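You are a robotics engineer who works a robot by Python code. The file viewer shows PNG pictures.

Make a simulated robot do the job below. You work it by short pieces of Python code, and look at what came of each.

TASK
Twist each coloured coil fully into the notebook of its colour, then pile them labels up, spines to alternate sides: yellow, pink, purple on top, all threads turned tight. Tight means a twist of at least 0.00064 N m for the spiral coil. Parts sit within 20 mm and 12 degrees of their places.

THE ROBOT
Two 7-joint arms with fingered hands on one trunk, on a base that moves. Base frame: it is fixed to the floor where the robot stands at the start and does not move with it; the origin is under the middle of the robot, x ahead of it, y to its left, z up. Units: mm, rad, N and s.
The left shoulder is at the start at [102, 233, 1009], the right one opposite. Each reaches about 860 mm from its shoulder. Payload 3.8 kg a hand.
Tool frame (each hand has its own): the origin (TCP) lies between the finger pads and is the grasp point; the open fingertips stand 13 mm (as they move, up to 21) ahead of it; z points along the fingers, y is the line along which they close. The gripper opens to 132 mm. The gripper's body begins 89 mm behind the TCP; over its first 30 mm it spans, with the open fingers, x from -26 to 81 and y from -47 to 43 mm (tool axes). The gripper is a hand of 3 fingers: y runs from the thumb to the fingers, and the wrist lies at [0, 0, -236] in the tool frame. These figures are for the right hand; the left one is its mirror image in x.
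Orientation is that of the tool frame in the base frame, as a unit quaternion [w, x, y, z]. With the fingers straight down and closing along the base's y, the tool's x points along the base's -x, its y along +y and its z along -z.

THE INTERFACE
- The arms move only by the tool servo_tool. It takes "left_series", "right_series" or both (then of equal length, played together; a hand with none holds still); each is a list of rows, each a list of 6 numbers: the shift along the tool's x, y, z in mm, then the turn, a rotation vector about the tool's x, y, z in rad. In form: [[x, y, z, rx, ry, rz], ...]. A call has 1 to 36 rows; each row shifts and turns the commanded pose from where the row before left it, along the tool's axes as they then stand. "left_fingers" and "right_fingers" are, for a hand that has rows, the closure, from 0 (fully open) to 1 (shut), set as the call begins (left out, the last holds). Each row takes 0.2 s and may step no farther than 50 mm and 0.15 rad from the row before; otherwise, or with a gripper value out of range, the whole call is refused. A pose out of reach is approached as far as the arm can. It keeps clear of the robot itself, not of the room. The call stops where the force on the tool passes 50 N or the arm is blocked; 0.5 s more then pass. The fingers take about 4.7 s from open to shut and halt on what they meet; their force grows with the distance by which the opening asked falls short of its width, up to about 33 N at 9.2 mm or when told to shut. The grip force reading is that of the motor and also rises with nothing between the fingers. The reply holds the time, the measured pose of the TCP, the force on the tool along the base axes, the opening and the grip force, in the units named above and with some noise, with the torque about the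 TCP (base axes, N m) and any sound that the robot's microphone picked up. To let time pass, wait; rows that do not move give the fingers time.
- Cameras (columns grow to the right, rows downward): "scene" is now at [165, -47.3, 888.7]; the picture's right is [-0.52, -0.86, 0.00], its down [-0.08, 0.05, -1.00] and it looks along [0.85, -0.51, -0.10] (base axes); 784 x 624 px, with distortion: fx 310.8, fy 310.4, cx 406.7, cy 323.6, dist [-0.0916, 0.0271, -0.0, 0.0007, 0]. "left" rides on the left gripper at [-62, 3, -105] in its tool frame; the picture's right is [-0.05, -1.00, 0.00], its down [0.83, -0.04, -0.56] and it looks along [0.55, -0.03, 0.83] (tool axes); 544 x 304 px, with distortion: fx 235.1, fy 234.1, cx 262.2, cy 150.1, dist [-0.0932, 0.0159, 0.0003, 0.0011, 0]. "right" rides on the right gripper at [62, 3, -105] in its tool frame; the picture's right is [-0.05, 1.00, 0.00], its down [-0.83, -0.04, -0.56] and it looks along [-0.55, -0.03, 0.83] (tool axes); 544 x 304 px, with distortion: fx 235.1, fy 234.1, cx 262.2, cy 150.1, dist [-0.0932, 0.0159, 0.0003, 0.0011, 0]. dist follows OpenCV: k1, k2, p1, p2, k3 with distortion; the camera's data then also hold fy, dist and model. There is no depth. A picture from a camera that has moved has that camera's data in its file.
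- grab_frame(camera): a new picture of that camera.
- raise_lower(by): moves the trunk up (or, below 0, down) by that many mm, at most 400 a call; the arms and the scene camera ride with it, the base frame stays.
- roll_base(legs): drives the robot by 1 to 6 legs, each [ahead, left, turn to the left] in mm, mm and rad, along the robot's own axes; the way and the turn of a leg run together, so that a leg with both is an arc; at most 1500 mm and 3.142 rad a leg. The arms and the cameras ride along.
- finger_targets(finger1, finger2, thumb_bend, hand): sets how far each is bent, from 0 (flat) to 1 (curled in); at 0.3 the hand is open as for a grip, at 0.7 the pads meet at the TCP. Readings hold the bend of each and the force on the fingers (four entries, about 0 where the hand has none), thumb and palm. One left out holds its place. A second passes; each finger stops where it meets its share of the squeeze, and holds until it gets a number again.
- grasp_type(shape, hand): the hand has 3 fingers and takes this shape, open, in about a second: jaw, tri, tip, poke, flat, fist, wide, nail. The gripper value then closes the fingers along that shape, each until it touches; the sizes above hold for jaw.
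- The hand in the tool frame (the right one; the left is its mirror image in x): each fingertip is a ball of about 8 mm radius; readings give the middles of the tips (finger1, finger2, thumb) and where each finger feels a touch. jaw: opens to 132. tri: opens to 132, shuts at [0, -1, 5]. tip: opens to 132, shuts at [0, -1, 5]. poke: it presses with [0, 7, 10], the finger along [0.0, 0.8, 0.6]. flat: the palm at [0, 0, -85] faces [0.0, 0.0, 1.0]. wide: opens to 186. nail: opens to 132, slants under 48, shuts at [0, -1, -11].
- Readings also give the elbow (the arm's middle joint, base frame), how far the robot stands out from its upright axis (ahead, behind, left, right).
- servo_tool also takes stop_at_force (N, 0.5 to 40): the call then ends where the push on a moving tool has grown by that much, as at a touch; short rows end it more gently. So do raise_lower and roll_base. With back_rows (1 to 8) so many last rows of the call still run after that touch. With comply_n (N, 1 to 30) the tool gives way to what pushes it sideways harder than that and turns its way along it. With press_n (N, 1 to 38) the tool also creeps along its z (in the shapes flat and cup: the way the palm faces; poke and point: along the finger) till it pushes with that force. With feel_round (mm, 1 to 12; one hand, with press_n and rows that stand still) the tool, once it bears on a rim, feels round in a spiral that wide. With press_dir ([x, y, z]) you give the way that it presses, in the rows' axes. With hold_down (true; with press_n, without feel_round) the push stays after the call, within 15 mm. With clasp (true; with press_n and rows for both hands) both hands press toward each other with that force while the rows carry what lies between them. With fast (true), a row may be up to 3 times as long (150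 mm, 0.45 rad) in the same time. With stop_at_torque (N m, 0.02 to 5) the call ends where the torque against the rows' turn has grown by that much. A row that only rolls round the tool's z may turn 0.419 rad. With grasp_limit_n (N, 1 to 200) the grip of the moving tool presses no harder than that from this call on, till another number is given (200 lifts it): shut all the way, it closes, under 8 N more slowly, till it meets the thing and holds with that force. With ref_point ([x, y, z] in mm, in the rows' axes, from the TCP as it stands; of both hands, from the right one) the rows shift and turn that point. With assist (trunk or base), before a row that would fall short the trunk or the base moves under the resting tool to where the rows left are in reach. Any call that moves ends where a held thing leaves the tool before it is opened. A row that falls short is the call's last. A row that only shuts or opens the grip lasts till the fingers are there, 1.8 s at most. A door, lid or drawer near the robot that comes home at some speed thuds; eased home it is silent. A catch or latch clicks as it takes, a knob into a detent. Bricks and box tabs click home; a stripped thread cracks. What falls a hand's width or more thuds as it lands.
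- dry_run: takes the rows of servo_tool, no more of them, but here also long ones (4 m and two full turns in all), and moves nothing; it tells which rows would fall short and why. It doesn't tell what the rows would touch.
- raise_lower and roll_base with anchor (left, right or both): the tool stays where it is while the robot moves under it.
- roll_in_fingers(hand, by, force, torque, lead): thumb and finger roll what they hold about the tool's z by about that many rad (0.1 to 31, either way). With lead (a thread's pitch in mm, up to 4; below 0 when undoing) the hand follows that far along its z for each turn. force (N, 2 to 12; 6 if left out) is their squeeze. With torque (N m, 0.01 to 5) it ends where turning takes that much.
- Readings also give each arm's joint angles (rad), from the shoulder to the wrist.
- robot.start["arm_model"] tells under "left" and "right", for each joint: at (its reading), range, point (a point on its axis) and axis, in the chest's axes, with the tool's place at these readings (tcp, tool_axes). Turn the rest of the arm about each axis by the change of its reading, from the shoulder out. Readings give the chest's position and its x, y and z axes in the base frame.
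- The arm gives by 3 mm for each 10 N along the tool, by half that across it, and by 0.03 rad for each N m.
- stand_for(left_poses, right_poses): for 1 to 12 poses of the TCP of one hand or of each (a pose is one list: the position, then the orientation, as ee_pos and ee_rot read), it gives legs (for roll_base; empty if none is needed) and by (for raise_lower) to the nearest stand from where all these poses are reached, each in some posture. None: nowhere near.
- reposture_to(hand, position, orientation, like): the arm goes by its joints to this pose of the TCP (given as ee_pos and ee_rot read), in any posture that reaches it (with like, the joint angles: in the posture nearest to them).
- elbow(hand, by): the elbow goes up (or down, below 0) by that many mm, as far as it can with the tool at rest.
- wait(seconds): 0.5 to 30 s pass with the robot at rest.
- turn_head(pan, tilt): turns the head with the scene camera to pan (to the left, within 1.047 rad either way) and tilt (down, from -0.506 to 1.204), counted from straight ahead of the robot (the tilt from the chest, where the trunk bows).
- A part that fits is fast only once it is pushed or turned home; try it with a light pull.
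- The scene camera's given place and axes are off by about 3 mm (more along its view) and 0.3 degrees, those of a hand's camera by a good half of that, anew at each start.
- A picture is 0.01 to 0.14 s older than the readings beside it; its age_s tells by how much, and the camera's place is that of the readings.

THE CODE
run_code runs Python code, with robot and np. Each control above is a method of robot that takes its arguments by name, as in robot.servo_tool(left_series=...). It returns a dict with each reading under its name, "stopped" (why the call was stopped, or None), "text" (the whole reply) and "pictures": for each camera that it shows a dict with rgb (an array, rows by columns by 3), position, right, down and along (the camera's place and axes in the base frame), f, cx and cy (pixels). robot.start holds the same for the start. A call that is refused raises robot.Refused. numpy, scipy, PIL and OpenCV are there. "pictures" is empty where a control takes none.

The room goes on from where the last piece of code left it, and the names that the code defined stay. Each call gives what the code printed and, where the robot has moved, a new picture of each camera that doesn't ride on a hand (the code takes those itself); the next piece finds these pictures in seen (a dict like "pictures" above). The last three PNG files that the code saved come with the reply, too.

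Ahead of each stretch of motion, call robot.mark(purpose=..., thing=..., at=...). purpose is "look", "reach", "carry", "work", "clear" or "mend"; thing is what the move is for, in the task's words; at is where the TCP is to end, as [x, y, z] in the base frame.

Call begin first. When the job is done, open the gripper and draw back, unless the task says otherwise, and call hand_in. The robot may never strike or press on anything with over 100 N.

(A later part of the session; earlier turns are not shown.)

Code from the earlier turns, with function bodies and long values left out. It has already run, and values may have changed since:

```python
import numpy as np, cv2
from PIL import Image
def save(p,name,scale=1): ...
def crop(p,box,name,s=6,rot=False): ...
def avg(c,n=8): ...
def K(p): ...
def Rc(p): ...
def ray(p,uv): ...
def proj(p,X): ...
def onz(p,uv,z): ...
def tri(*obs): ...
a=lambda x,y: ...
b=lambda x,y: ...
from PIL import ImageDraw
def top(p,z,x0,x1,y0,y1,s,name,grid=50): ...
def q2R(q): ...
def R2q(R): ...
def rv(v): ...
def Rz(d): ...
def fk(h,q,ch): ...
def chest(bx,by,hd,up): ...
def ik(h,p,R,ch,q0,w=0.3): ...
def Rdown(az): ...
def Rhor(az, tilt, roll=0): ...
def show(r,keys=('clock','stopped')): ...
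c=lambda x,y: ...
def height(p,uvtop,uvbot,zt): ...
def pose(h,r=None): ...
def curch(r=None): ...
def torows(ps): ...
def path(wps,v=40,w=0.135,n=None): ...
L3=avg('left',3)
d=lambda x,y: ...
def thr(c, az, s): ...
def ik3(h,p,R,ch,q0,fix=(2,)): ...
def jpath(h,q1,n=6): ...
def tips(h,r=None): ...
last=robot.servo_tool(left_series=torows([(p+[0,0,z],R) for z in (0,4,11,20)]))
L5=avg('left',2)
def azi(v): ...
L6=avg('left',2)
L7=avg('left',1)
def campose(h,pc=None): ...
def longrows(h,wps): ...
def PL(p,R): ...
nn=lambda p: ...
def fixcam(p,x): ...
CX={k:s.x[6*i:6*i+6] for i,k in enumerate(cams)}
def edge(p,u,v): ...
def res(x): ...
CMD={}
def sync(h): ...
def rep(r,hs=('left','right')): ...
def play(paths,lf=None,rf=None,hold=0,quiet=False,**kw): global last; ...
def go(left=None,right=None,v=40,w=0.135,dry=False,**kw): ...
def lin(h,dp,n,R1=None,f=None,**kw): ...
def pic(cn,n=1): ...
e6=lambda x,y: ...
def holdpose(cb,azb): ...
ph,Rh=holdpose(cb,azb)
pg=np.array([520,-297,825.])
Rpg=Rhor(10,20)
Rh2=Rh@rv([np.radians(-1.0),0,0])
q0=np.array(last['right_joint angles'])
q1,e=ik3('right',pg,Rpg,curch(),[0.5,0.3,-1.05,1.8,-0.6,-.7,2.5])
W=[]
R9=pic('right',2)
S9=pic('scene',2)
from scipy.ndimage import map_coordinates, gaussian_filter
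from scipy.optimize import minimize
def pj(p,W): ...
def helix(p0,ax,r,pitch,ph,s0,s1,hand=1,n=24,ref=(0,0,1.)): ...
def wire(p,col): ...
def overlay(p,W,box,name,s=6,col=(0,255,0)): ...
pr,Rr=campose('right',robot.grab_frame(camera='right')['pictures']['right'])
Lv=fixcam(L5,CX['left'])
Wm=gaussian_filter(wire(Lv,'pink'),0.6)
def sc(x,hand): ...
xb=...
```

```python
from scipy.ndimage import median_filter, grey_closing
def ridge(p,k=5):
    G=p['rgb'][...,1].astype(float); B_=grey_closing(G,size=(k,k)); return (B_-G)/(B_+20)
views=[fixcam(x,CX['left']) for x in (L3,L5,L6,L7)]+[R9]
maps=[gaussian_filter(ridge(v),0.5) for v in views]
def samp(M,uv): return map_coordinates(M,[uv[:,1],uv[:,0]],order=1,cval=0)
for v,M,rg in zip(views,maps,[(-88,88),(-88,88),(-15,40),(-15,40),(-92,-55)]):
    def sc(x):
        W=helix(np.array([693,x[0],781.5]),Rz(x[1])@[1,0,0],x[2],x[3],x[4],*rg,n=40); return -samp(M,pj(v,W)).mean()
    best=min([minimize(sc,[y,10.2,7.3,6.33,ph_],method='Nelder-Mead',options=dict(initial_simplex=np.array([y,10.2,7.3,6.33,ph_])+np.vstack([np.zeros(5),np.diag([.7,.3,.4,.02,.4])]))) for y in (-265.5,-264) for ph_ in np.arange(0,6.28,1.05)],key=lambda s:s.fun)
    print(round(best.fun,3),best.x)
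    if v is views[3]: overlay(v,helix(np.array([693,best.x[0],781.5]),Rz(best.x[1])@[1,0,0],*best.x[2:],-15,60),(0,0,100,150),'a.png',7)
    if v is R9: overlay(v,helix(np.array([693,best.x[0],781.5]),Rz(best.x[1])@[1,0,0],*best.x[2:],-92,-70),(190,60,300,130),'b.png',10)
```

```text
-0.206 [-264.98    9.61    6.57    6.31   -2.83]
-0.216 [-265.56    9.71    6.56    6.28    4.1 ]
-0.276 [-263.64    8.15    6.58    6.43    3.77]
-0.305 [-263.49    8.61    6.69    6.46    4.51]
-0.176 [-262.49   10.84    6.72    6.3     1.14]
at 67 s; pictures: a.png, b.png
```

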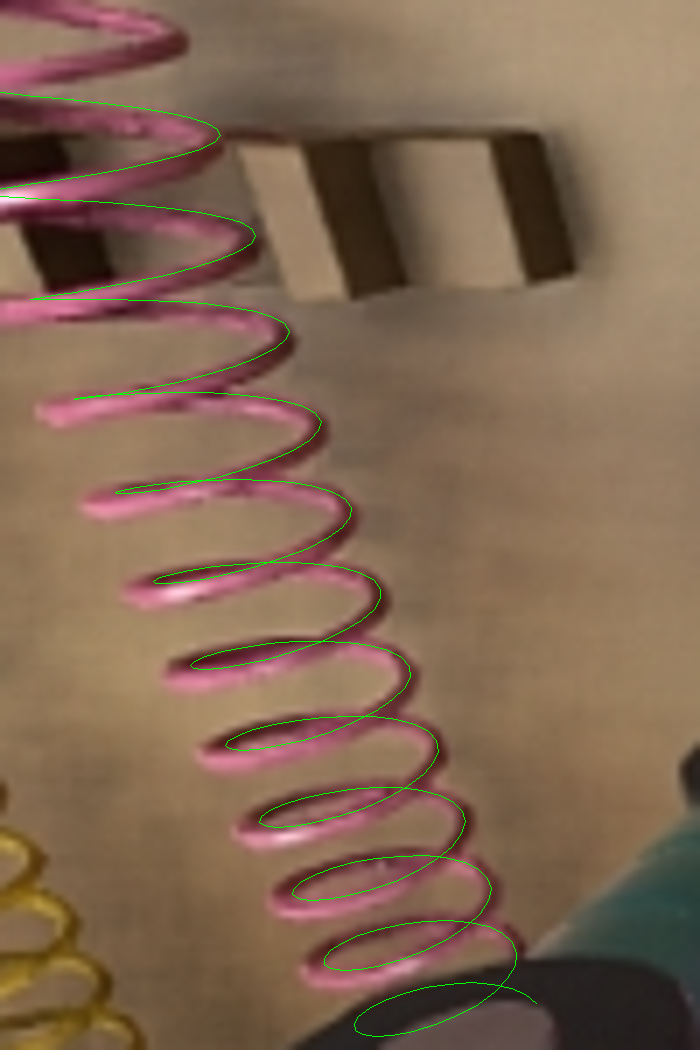

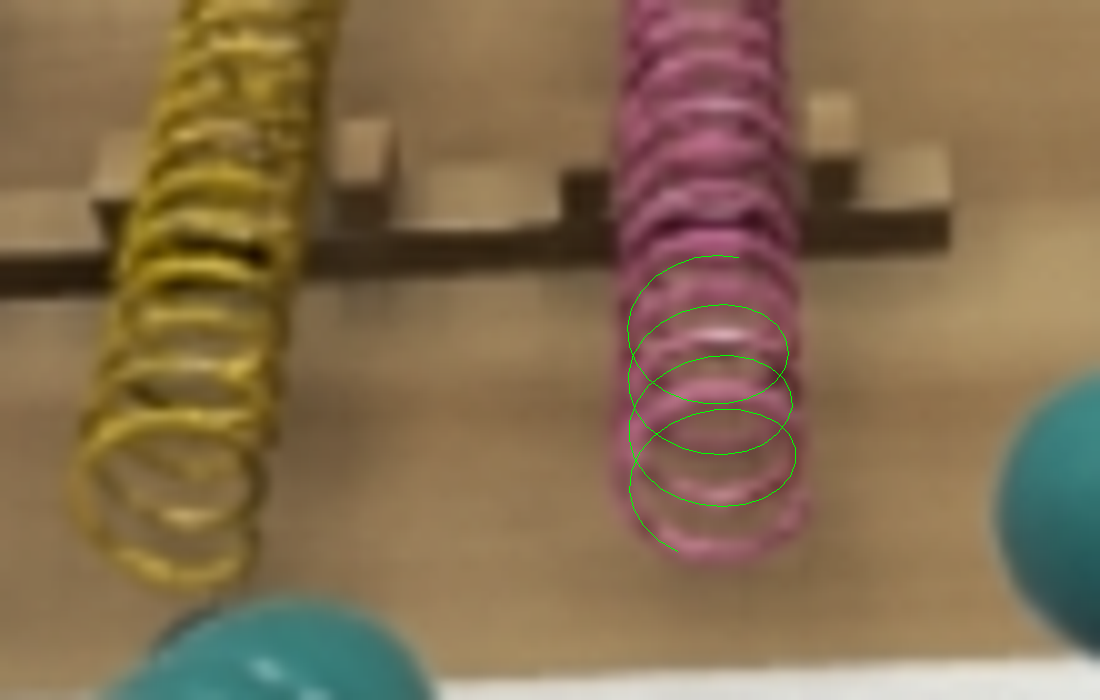

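```python
uT=Rz(60)@[1,0,0]; HM=np.array([500,-225,830.]); HT=HM-92*uT
pw=HT-22*uT
q1,e=ik3('right',pw,Rhor(60,0,0),curch(),[0.3,0.6,-0.75,1.8,-0.8,.8,2.6]); print(q1,e)
rollH=np.degrees(-1.9-q1[6]); Rw=Rhor(60,0,rollH); q1[6]=-1.9; print(rollH)
q0=np.array(last['right_joint angles'])
for s_ in np.linspace(0,1,9):
    p,R,pts=fk('right',q0+s_*(q1-q0),curch()); cm=p+R@[85,0,-105]; print(p,round(nn(p)),'cam',cm,round(nn(cm)),'elb',pts[3])
for s in (190,110,30):
    q,e=ik3('right',np.array([417,-158,764])-uT*s,Rhor(60,0,0),curch(),[0.3,0.6,-0.75,1.8,-0.8,.8,2.6]); print(s,q,e)
```

```text
[ 0.34  0.64 -0.75  1.82 -0.88  0.61  2.94] 3.2603493523751955e-05
-277.3879406336401
[ 545.47 -289.2   817.31] 86 cam [ 477.03 -301.06  933.17] 17 elb [  50.12 -422.4   836.86]
[ 551.73 -303.93  830.72] 91 cam [ 457.24 -271.72  921.73] 1 elb [  49.12 -450.63  834.88]
[ 552.58 -312.65  844.49] 90 cam [ 435.81 -257.69  884.44] -18 elb [  48.8  -479.07  835.36]
[ 547.66 -316.04  856.15] 85 cam [ 422.75 -269.38  834.48] -32 elb [  49.04 -507.48  838.31]
[ 536.9  -315.61  863.5 ] 74 cam [ 423.62 -306.42  790.48] -37 elb [  49.71 -535.6   843.74]
[ 520.5  -313.53  864.94] 58 cam [ 437.19 -357.95  768.32] -30 elb [  50.69 -563.19  851.64]
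[ 498.91 -312.39  859.62] 37 cam [ 455.69 -407.84  774.35] -19 elb [  51.84 -590.02  861.95]
[ 472.8  -314.93  847.64] 11 cam [ 467.89 -442.4   803.18] -12 elb [  53.01 -615.85  874.59]
[ 443.01 -323.73  830.02] -20 cam [ 463.51 -456.81  840.95] -18 elb [  54.08 -640.47  889.46]
190 [ 0.03  0.69 -0.75  1.82 -0.77  0.74  2.57] 1.1938147923591143e-07
110 [ 0.06  0.46 -0.75  1.78 -1.07  0.69  2.77] 4.512645292489199e-06
30 [ 0.09  0.22 -0.75  1.67 -1.32  0.68  2.89] 8.297888972478304e-05
at 67 s; pictures: none, as the robot has not moved
```

```python
HM=np.array([490,-225,842.]); HT=HM-92*uT; pw=HT-28*uT
q1,e=ik3('right',pw,Rhor(60,0,0),curch(),[0.3,0.6,-0.75,1.8,-0.8,.8,2.6])
rollH=np.degrees(-1.9-q1[6]); Rw=Rhor(60,0,rollH); q1[6]=-1.9; print(q1,rollH)
robot.mark(purpose='reach',thing='pink coil',at=list(pw))
last=robot.reposture_to(hand='right',position=list(pw),orientation=R2q(Rw),like=[float(x) for x in q1]); sync('right'); rep(last,['right'])
if not last['stopped']:
    sync('left'); p,R=CMD['left']; pc=np.array([693,-262.8,781.5])
    robot.mark(purpose='reach',thing='pink coil',at=[693,-262.8,787])
    go(left=[(p+[12,-8,28],Rdown(68)),(pc+[-20,15,48],Rdown(96)),(pc+[0,0,28],Rdown(99.8))],lf=0.85,v=22,grasp_limit_n=6)
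    print(tips('left'))
    L10=pic('left',2); save(L10,'a.png',3)
    overlay(L10,helix(pc,Rz(9.8)@[1,0,0],7.25,6.35,4.3,-92,60),(170,0,350,260),'b.png',5)
```

```text
[ 0.32  0.69 -0.75  1.89 -0.87  0.59 -1.9 ] -278.12275539016576
t 71.7 []
  right ee_pos: [431.2, -329.4, 842.8]; wrist_force: [0.3, 0.1, -0.2]; moment: [0.0, 0.01, -0.01]; opening: 28.0; grip_force: 0.0; bend: [0.61, 0.61, 0.62]; finger forces: [0.0, 0.1, 0.0, 0.0, 0.0, 0.0]; fingertips: [[11.4, 22.2, 5.0], [-12.4, 21.8, 4.7], [-0.3, -23.9, 4.5]]; joint angles: [0.311, 0.672, -0.73, 1.89, -0.908, 0.609, -1.876]; elbow: [40.9, -647.9, 893.5]
   meas-cmd [ 0.73 -0.47  0.51] [-0.03  0.07  0.03]
t 74.5 ["left joints allow a turn about the tool's z of: [2.793, -3.142]"]
  left ee_pos: [692.4, -262.6, 806.1]; wrist_force: [0.3, 0.0, 0.2]; moment: [0.0, -0.03, 0.0]; opening: 28.6; grip_force: 0.0; bend: [0.62, 0.62, 0.61]; finger forces: [0.1, 0.0, 0.1, 0.0, 0.0, 0.1]; fingertips: [[-12.2, 20.4, 4.3], [12.0, 21.8, 4.3], [0.0, -22.8, 4.2]]; joint angles: [1.396, 0.869, -1.304, 1.443, -1.714, 1.36, -0.113]; elbow: [582.7, 3.7, 1111.6]
   meas-cmd [-0.6  0.2 -3.4] [ 0.67  0.29 -0.16]
[[ 700.99 -240.4   802.01]
 [ 676.9  -243.07  802.1 ]
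 [ 696.2  -285.03  801.62]]
at 74 s; pictures: scene, a.png, b.png
```

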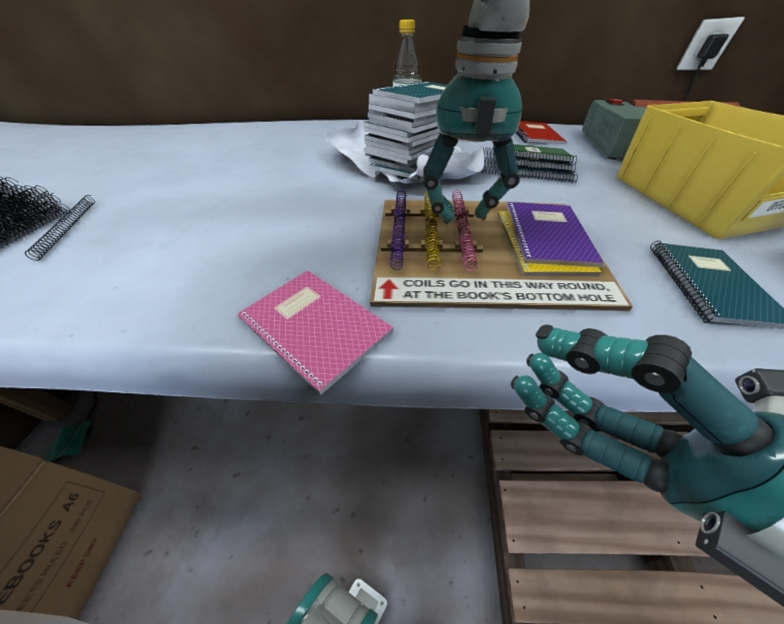

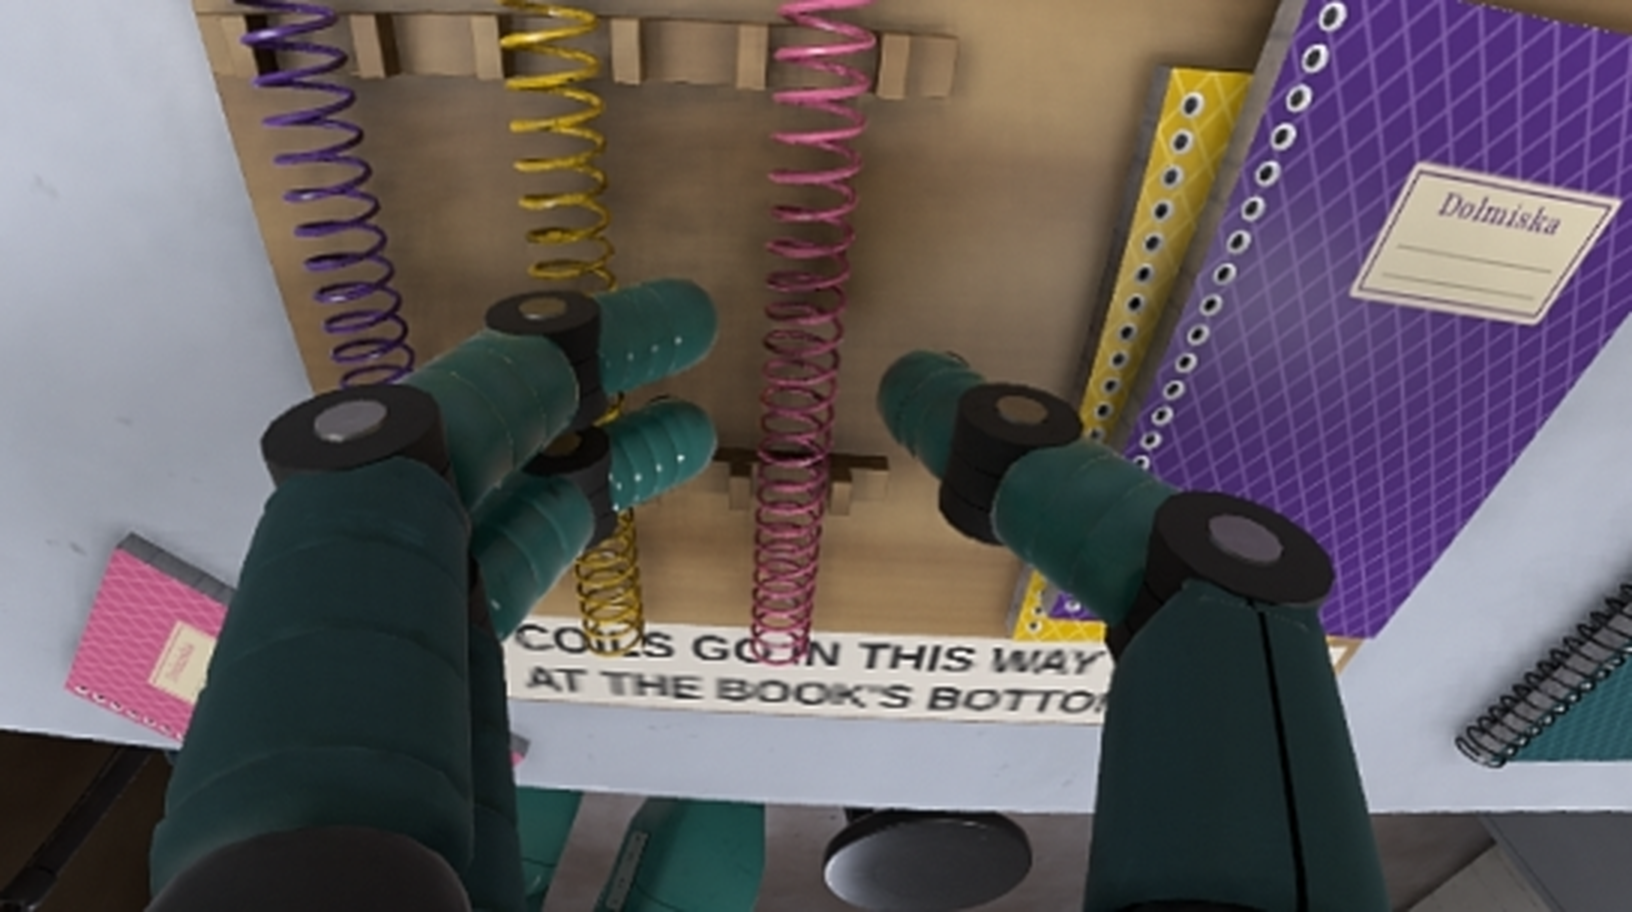

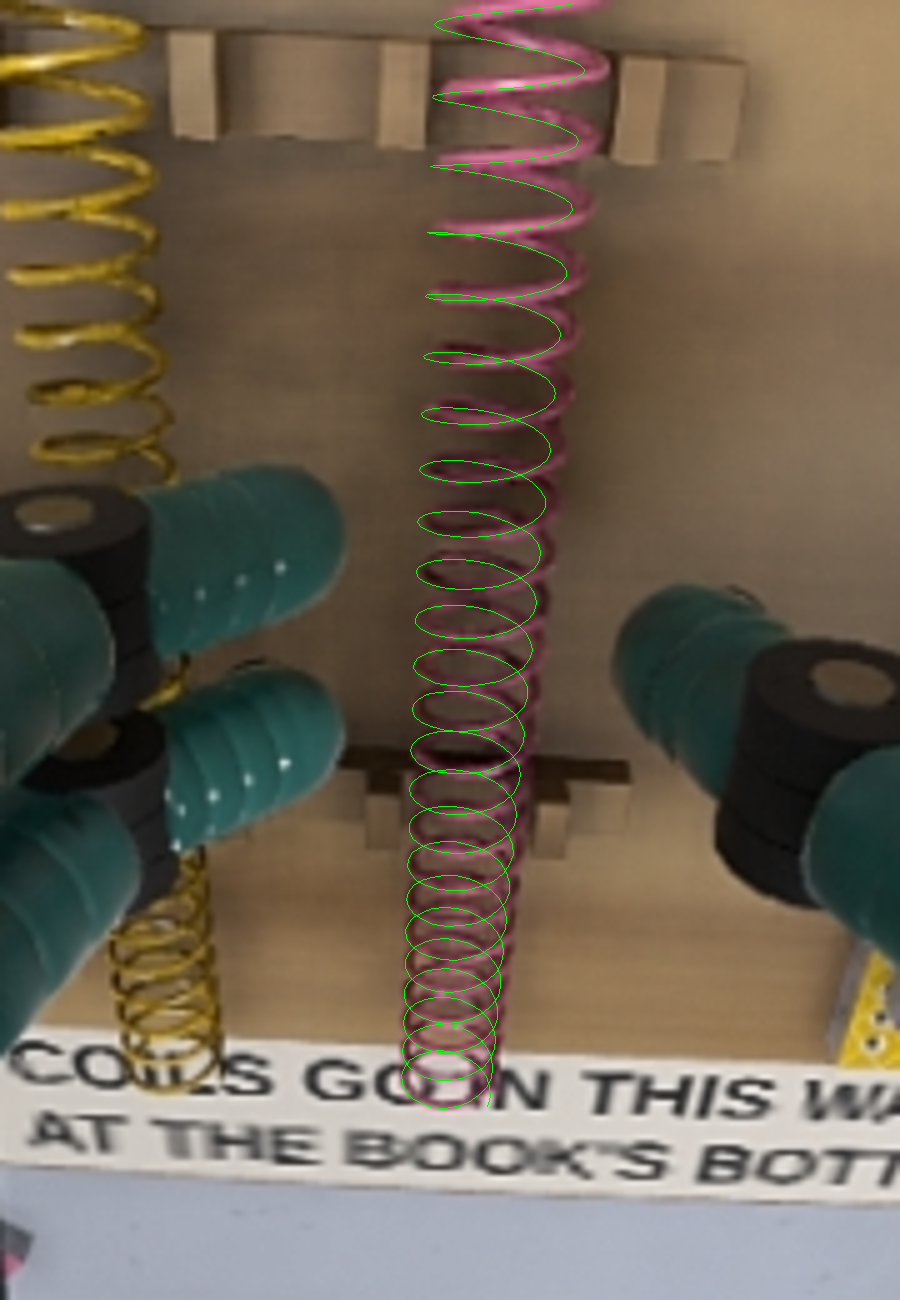

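```python
sync('left')
ok=go(left=[([693,-263.4,785.6],Rdown(99.5))],v=12); print(tips('left'))
if ok and max(last['left_finger forces'])<0.6:
    lin('left',[0,0,0],1,hold=3,f=1.0,grasp_limit_n=8); print(tips('left'))
    if last['left_finger forces'][4]>4:
        robot.mark(purpose='carry',thing='pink coil',at=list(HM+[0,0,4]))
        p,R=CMD['left']; play({'left':[(p+[0,0,z],R) for z in (0,4,12,22)]})
L10=pic('left',2); save(L10,'a.png',3)
```

```text
t 75.5 ["left joints allow a turn about the tool's z of: [2.793, -3.142]"]
  left ee_pos: [693.4, -263.4, 788.6]; wrist_force: [-0.6, 0.2, 4.2]; moment: [0.16, 0.01, -0.01]; opening: 28.6; grip_force: 0.1; bend: [0.62, 0.62, 0.61]; finger forces: [1.5, 2.3, 0.0, 0.0, 0.0, 0.0]; fingertips: [[-12.2, 20.4, 4.3], [12.0, 21.8, 4.3], [0.0, -22.8, 4.2]]; touch: [[-13.1, 41.5, -2.6], [10.7, 40.7, -1.6], -]; joint angles: [1.367, 0.855, -1.309, 1.421, -1.733, 1.316, -0.127]; elbow: [582.9, 6.9, 1103.8]
   meas-cmd [0.4 0.  3. ] [-0.35  0.09  0.14]
[[ 702.   -241.27  784.15]
 [ 677.91 -243.94  784.2 ]
 [ 697.21 -285.9   784.53]]
at 75 s; pictures: scene, a.png
```

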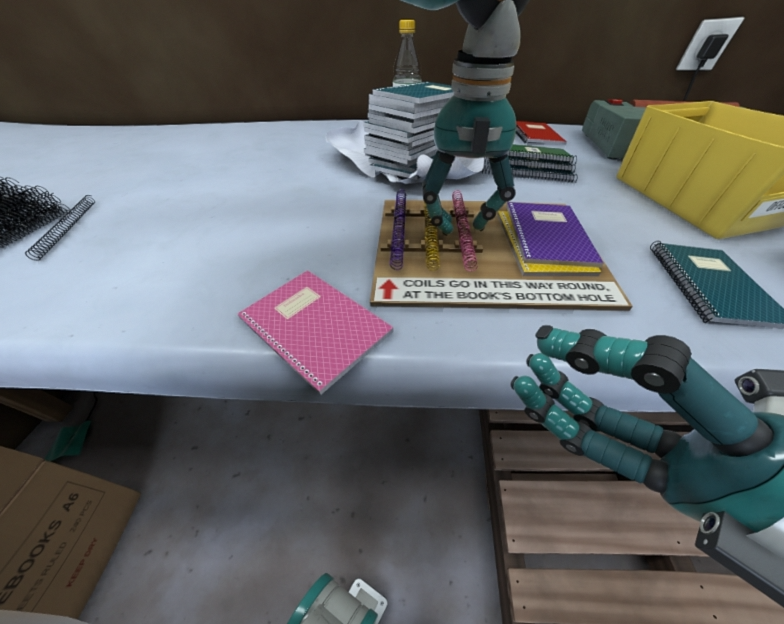

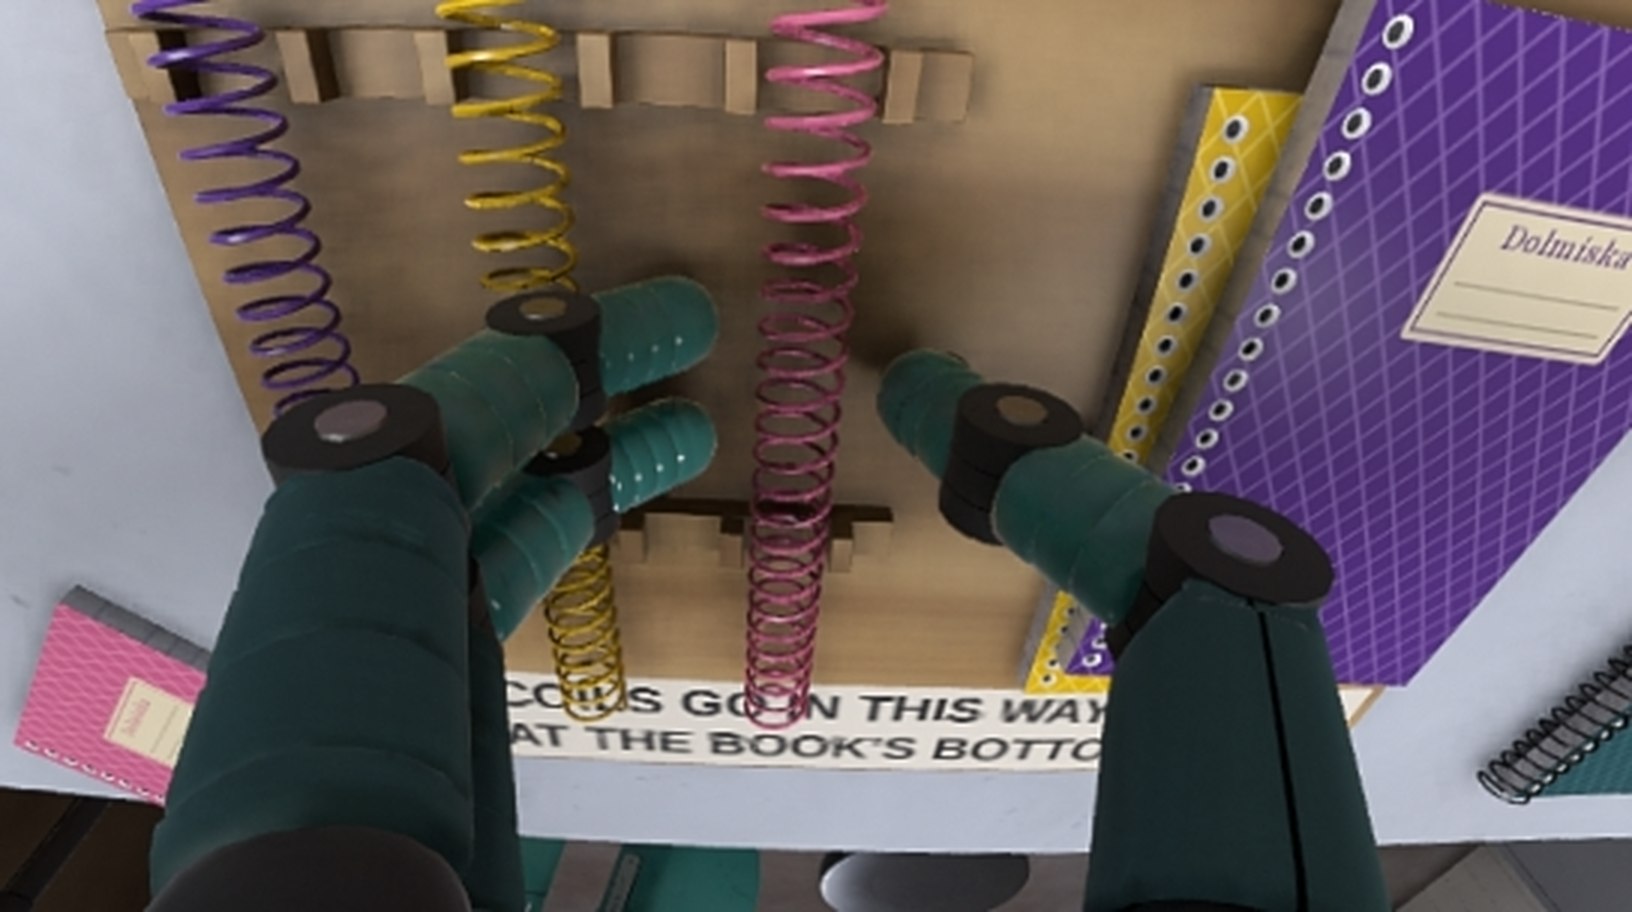

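```python
RC=Rdown(99.5)@rv([np.radians(-8),0,0]); GC=np.array([0,-0.8,4.3])
ok=lin('left',np.array([693,-264.2,781.8])-RC@GC-CMD['left'][0],1,R1=RC,hold=4,f=1.0,grasp_limit_n=8); print(tips('left'))
if ok and last['left_finger forces'][4]>4:
    robot.mark(purpose='carry',thing='pink coil',at=list(HM+[0,0,4]))
    p,R=CMD['left']; play({'left':[(p+[0,0,z],R) for z in (0,4,12,22)]})
L10=pic('left',2); save(L10,'a.png',3)
```

```text
t 77.0 ["left joints allow a turn about the tool's z of: [2.793, -3.142]"]
  left ee_pos: [693.0, -262.8, 786.7]; wrist_force: [-0.8, 0.1, 0.2]; mean force: [-0.2, 0.3, 0.31]; moment: [0.03, 0.0, 0.0]; opening: 13.4; grip_force: 8.2; bend: [0.67, 0.67, 0.65]; finger forces: [3.1, 3.8, 0.1, 0.1, 7.1, 0.0]; fingertips: [[-11.1, 12.9, 5.2], [11.8, 13.5, 4.3], [0.1, -14.9, 4.2]]; touch: [[-11.9, 7.5, 3.5], [11.3, 6.1, 5.2], [0.0, -8.9, 4.3]]; joint angles: [1.421, 0.761, -1.354, 1.302, -1.719, 1.436, -0.138]; elbow: [585.2, -32.7, 1102.8]
   meas-cmd [0.03 1.21 0.53] [-0.53  0.19  0.29]
[[ 701.63 -247.64  783.18]
 [ 678.99 -251.07  784.26]
 [ 695.29 -276.84  780.59]]
t 78.0 ["left joints allow a turn about the tool's z of: [2.793, -3.142]"]
  left ee_pos: [692.8, -262.3, 808.8]; wrist_force: [0.2, -0.1, -1.1]; moment: [0.01, 0.01, 0.0]; opening: 12.9; grip_force: 8.3; bend: [0.67, 0.67, 0.65]; finger forces: [3.3, 3.8, 0.0, 0.1, 7.1, 0.1]; fingertips: [[-11.1, 12.9, 5.2], [11.8, 13.5, 4.3], [0.3, -15.8, 4.3]]; touch: [[-12.9, 6.9, 3.7], [10.5, 6.6, 5.3], [0.1, -9.1, 4.5]]; joint angles: [1.447, 0.787, -1.34, 1.339, -1.7, 1.47, -0.126]; elbow: [586.1, -26.7, 1115.5]
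   meas-cmd [-0.17  1.71  0.63] [-0.52  0.08  0.29]
at 78 s; pictures: scene, a.png
```

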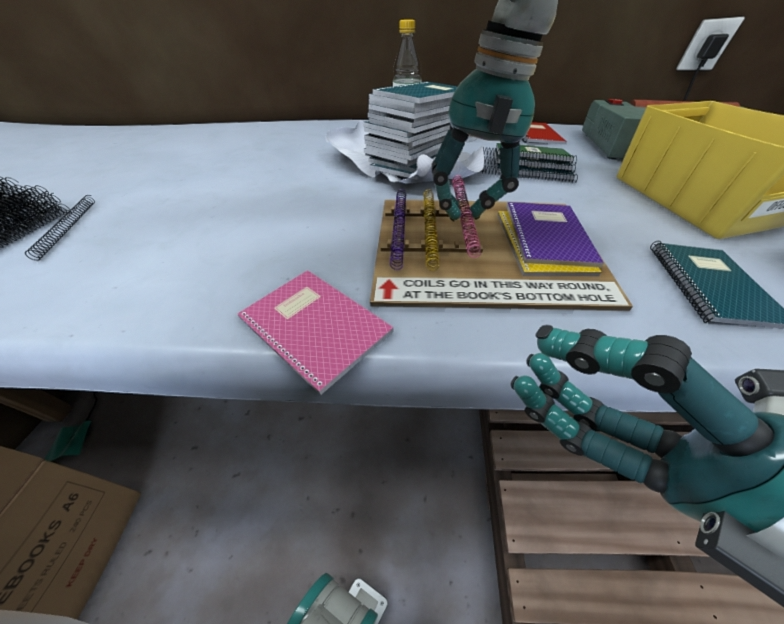

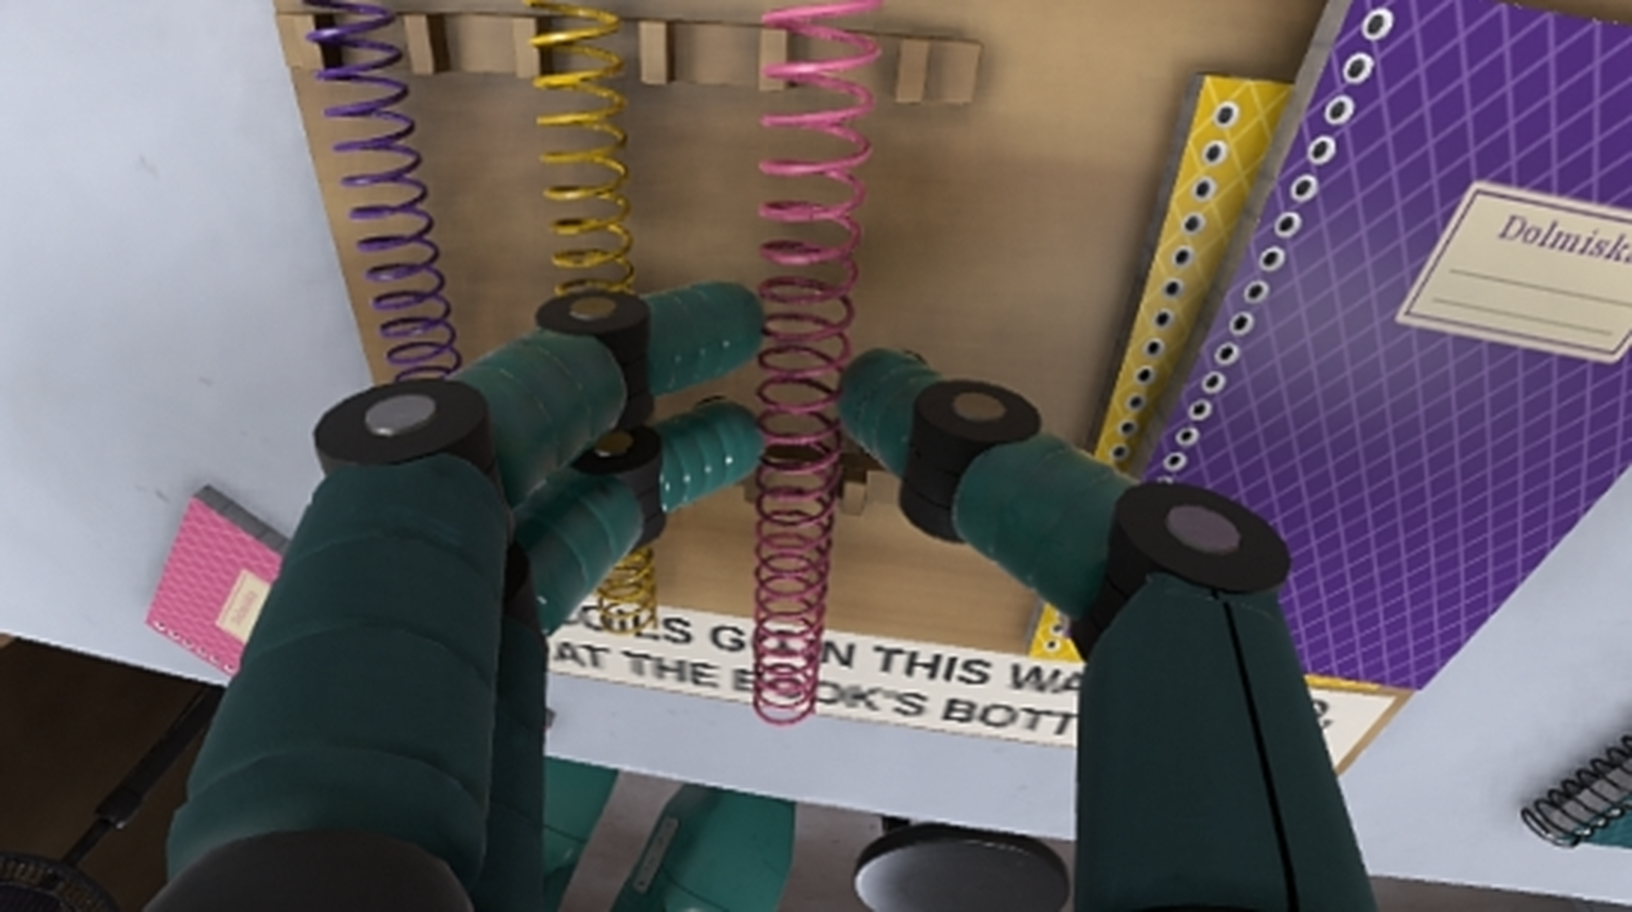

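```python
sync('left')
RH=Rdown(150)@rv([np.radians(-8),0,0])
W=[([640,-240,832],Rz(12)@RC),(HM+25*uT-RH@GC,Rz(-3)@RH),(HM-RH@GC,RH)]
if go(left=W,dry=True,v=32): go(left=W,v=32)
def views3(n=1):
    global VS,VL,VR
    VS,VL,VR=pic('scene',n),pic('left',n),pic('right',n)
views3()
GR=np.array([0,2.0,4.8])
def ring(c,ax,r=7.25):
    ax=ax/np.linalg.norm(ax); e1=np.cross(ax,[0,0,1.]); e1/=np.linalg.norm(e1); e2=np.cross(ax,e1); t=np.linspace(0,2*np.pi,33)
    return c+r*(np.cos(t)[:,None]*e1+np.sin(t)[:,None]*e2)
Wr=[ring(HT,uT),ring(HT+184*uT,uT)]
overlay(VR,Wr,(140,0,400,200),'a.png',5); overlay(VL,Wr,(150,150,400,304),'b.png',5); overlay(VS,Wr,(310,200,640,440),'c.png',4)
```

```text
9 every row is in reach
left fingertips at the last pose, as now bent (base frame): [[485.0, -209.0, 842.0], [473.0, -229.0, 842.0], [504.0, -233.0, 839.0]]
t 80.2 ["left joints allow a turn about the tool's z of: [4.363, -1.571]"]
  left ee_pos: [490.6, -226.0, 846.3]; wrist_force: [0.0, -0.5, 1.2]; moment: [-0.01, -0.01, 0.0]; opening: 12.9; grip_force: 7.8; bend: [0.67, 0.67, 0.65]; finger forces: [3.3, 3.8, 0.0, 0.0, 7.2, 0.1]; fingertips: [[-11.1, 12.9, 5.2], [11.8, 13.5, 4.3], [0.3, -15.8, 4.3]]; touch: [[-12.7, 7.5, 4.1], [11.0, 6.5, 4.5], [-0.3, -9.1, 4.1]]; joint angles: [1.353, 1.002, -1.274, 2.171, -1.677, 1.499, 1.34]; elbow: [579.1, 46.9, 1119.3]
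   meas-cmd [ 0.77 -1.1  -0.07] [ 0.11 -0.06  0.01]
at 80 s; pictures: scene, a.png, b.png, c.png
```

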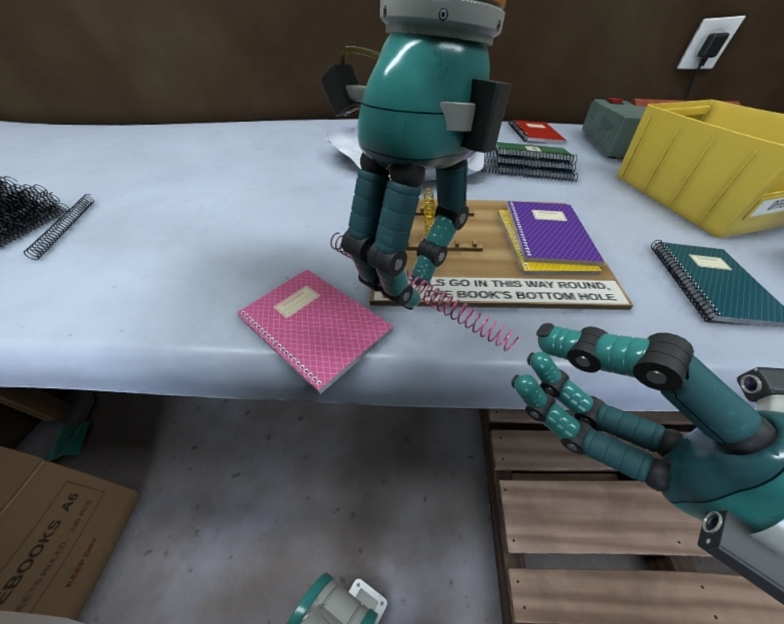

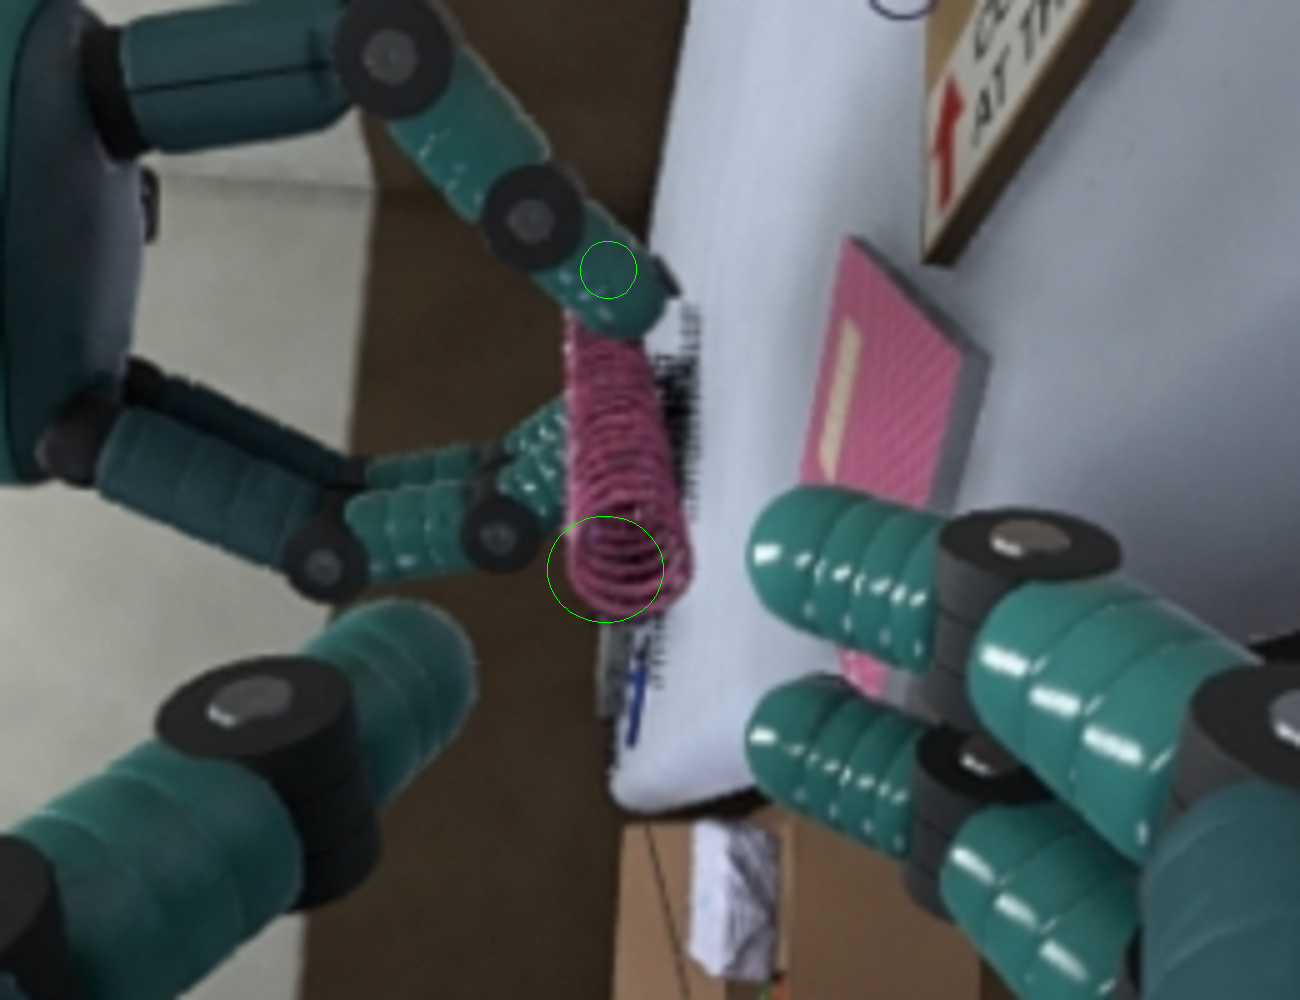

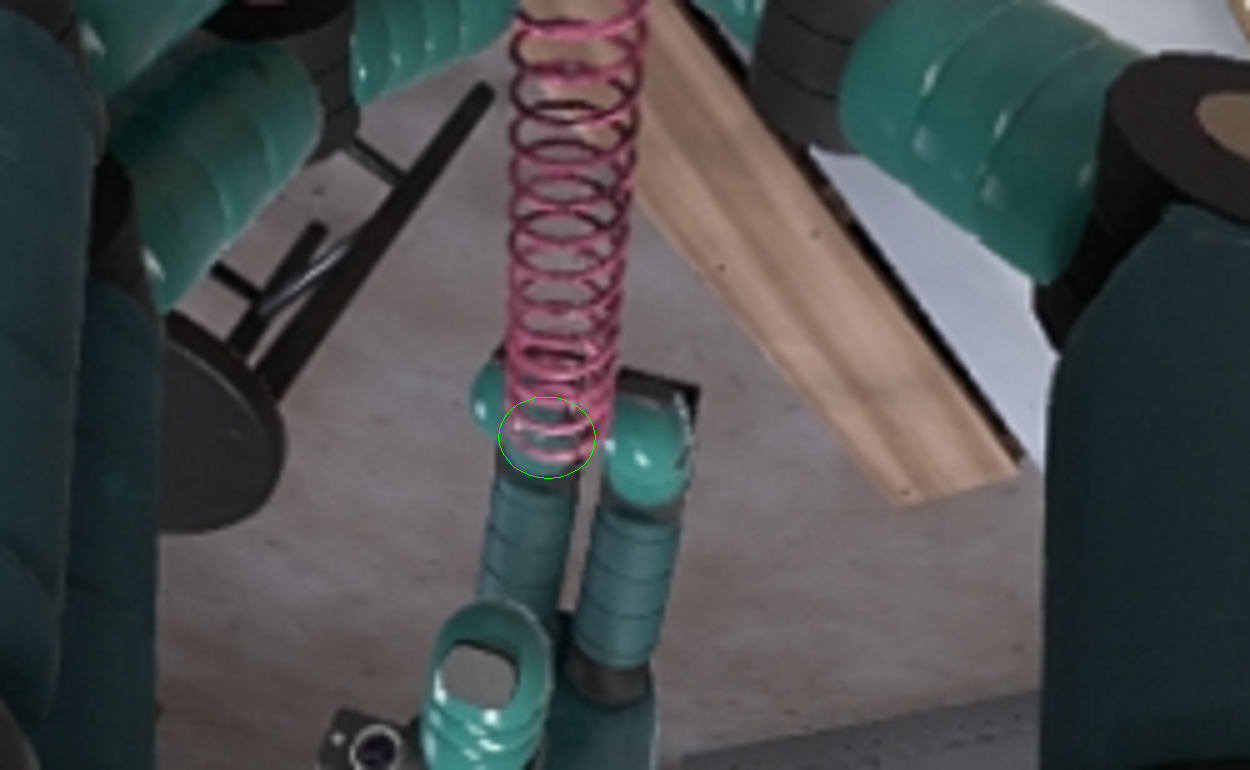

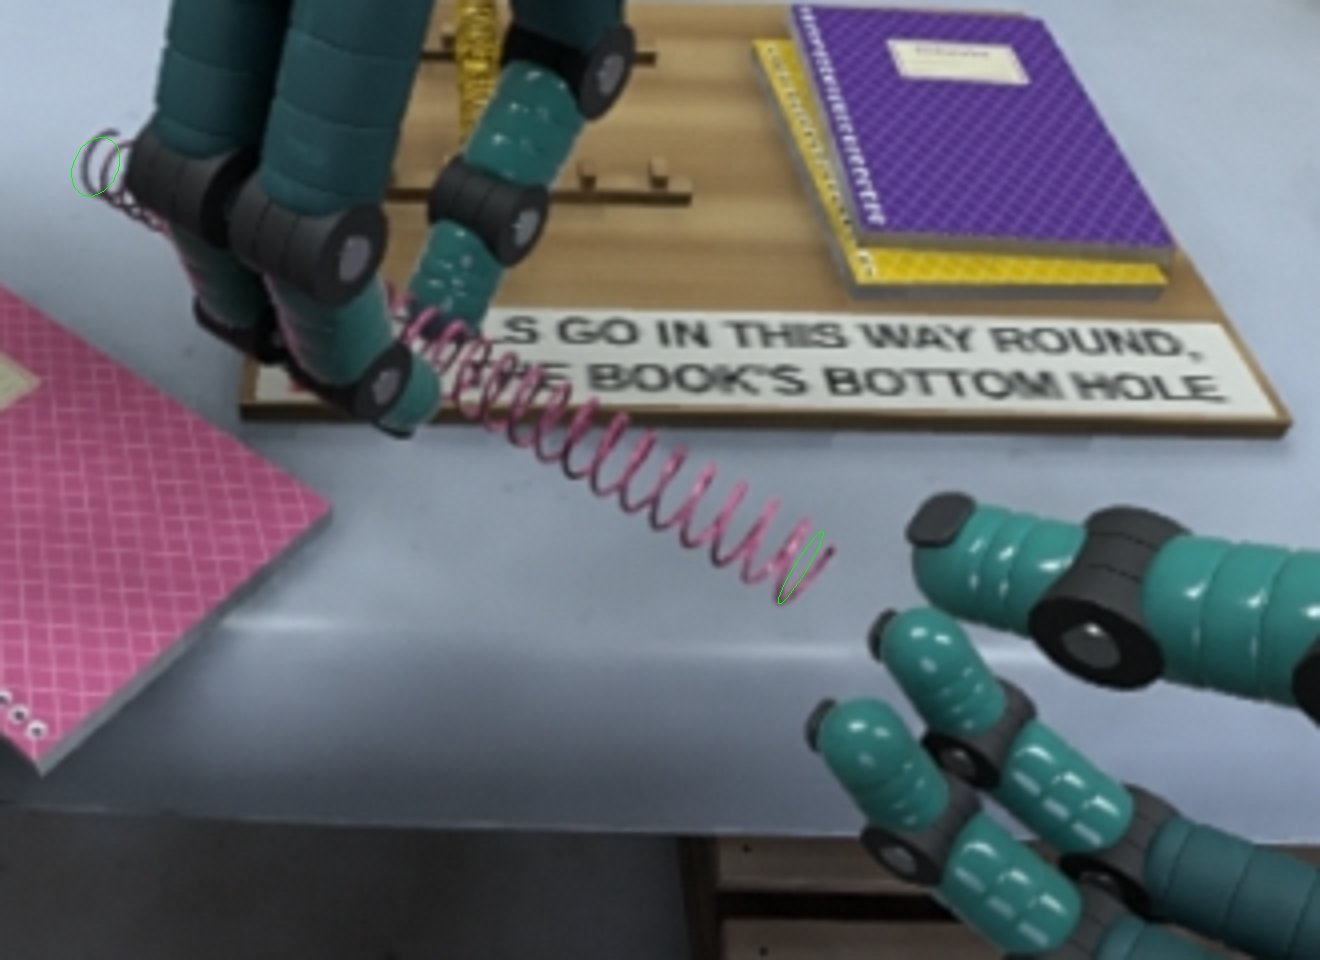

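```python
def px(box,s,x,y): return (box[0]+x/s-.5,box[1]+y/s-.5)
T,rr=tri((VR,px((140,0),5,630,560)),(VL,px((150,150),5,557,423)),(VS,px((310,200),4,806,572))); print(T,rr,T-HT)
pl,Rl=CMD['left']; M=pl+Rl@np.array([0,-1.1,4.5]); ax=(M-T)/np.linalg.norm(M-T); print(M,ax,azi(ax),np.degrees(np.arcsin(ax[2])))
def align(R,z):
    v=np.cross(R[:,2],z); return rv(v/np.linalg.norm(v)*np.arcsin(np.linalg.norm(v)))@R
Rr=align(CMD['right'][1],ax); pr=T+10*ax-Rr@GR
robot.mark(purpose='reach',thing='pink coil',at=list(pr))
ok=go(right=[(pr,Rr)],v=16)
if ok and max(last['right_finger forces'])<0.6:
    lin('right',[0,0,0],1,hold=3,f=1.0,grasp_limit_n=6); rep(last,['left'])
views3()
overlay(VR,Wr,(140,0,400,200),'a.png',5); overlay(VL,Wr,(150,150,400,304),'b.png',5); overlay(VS,Wr,(310,200,640,440),'c.png',4)
```

```text
[ 445.19 -305.88  839.22] [0.3, 0.6, 0.4] [ 1.19 -1.2  -2.78]
[ 490.23 -225.13  841.76] [0.49 0.87 0.03] 60.84471158212312 1.5713176262768034
t 81.5 ["right joints allow a turn about the tool's z of: [6.283, -1.222]"]
  right ee_pos: [447.3, -302.1, 841.8]; wrist_force: [0.2, -0.3, -0.1]; moment: [0.01, 0.01, 0.0]; opening: 28.0; grip_force: 0.1; bend: [0.61, 0.61, 0.62]; finger forces: [0.0, 0.1, 0.1, 0.0, 0.1, 0.0]; fingertips: [[11.4, 22.2, 5.0], [-12.4, 21.8, 4.7], [-0.3, -23.9, 4.5]]; joint angles: [0.356, 0.592, -0.766, 1.84, -0.929, 0.593, -1.874]; elbow: [64.5, -630.4, 883.6]
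   meas-cmd [-0.14 -0.86  0.46] [-0.09  0.27 -0.06]
t 83.2 ["right joints allow a turn about the tool's z of: [6.283, -1.222]"]
  right ee_pos: [447.2, -301.9, 841.8]; wrist_force: [0.7, 0.6, 0.5]; mean force: [0.01, -0.1, -0.06]; moment: [-0.02, 0.01, -0.03]; opening: 6.0; grip_force: 6.1; bend: [0.67, 0.68, 0.68]; finger forces: [3.6, 2.9, 0.0, 0.1, 6.1, 0.0]; fingertips: [[12.4, 11.9, 4.7], [-12.2, 12.0, 5.2], [0.5, -12.3, 3.8]]; touch: [[7.4, 8.0, 5.2], [-6.7, 8.0, 4.5], [-0.8, -5.9, 4.3]]; joint angles: [0.356, 0.592, -0.766, 1.84, -0.929, 0.592, -1.874]; elbow: [64.5, -630.4, 883.6]
   meas-cmd [-0.24 -0.66  0.46] [-0.09  0.27 -0.06]
t 83.2 ["right joints allow a turn about the tool's z of: [6.283, -1.222]"]
  left ee_pos: [490.7, -225.6, 846.2]; wrist_force: [-0.5, -0.3, -0.5]; mean force: [-0.25, 0.0, 0.13]; moment: [-0.03, -0.02, 0.0]; opening: 13.2; grip_force: 7.9; bend: [0.67, 0.67, 0.65]; finger forces: [3.3, 3.7, 0.0, 0.0, 7.0, 0.0]; fingertips: [[-11.1, 12.9, 5.2], [11.8, 13.5, 4.3], [0.3, -15.8, 4.3]]; touch: [[-12.0, 6.3, 4.5], [11.1, 7.2, 5.6], [-0.1, -8.4, 4.1]]; joint angles: [1.353, 1.002, -1.274, 2.171, -1.677, 1.499, 1.337]; elbow: [579.5, 48.8, 1119.8]
   meas-cmd [ 0.87 -0.7  -0.17] [ 0.1  -0.05 -0.09]
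at 83 s; pictures: scene, a.png, b.png, c.png
```

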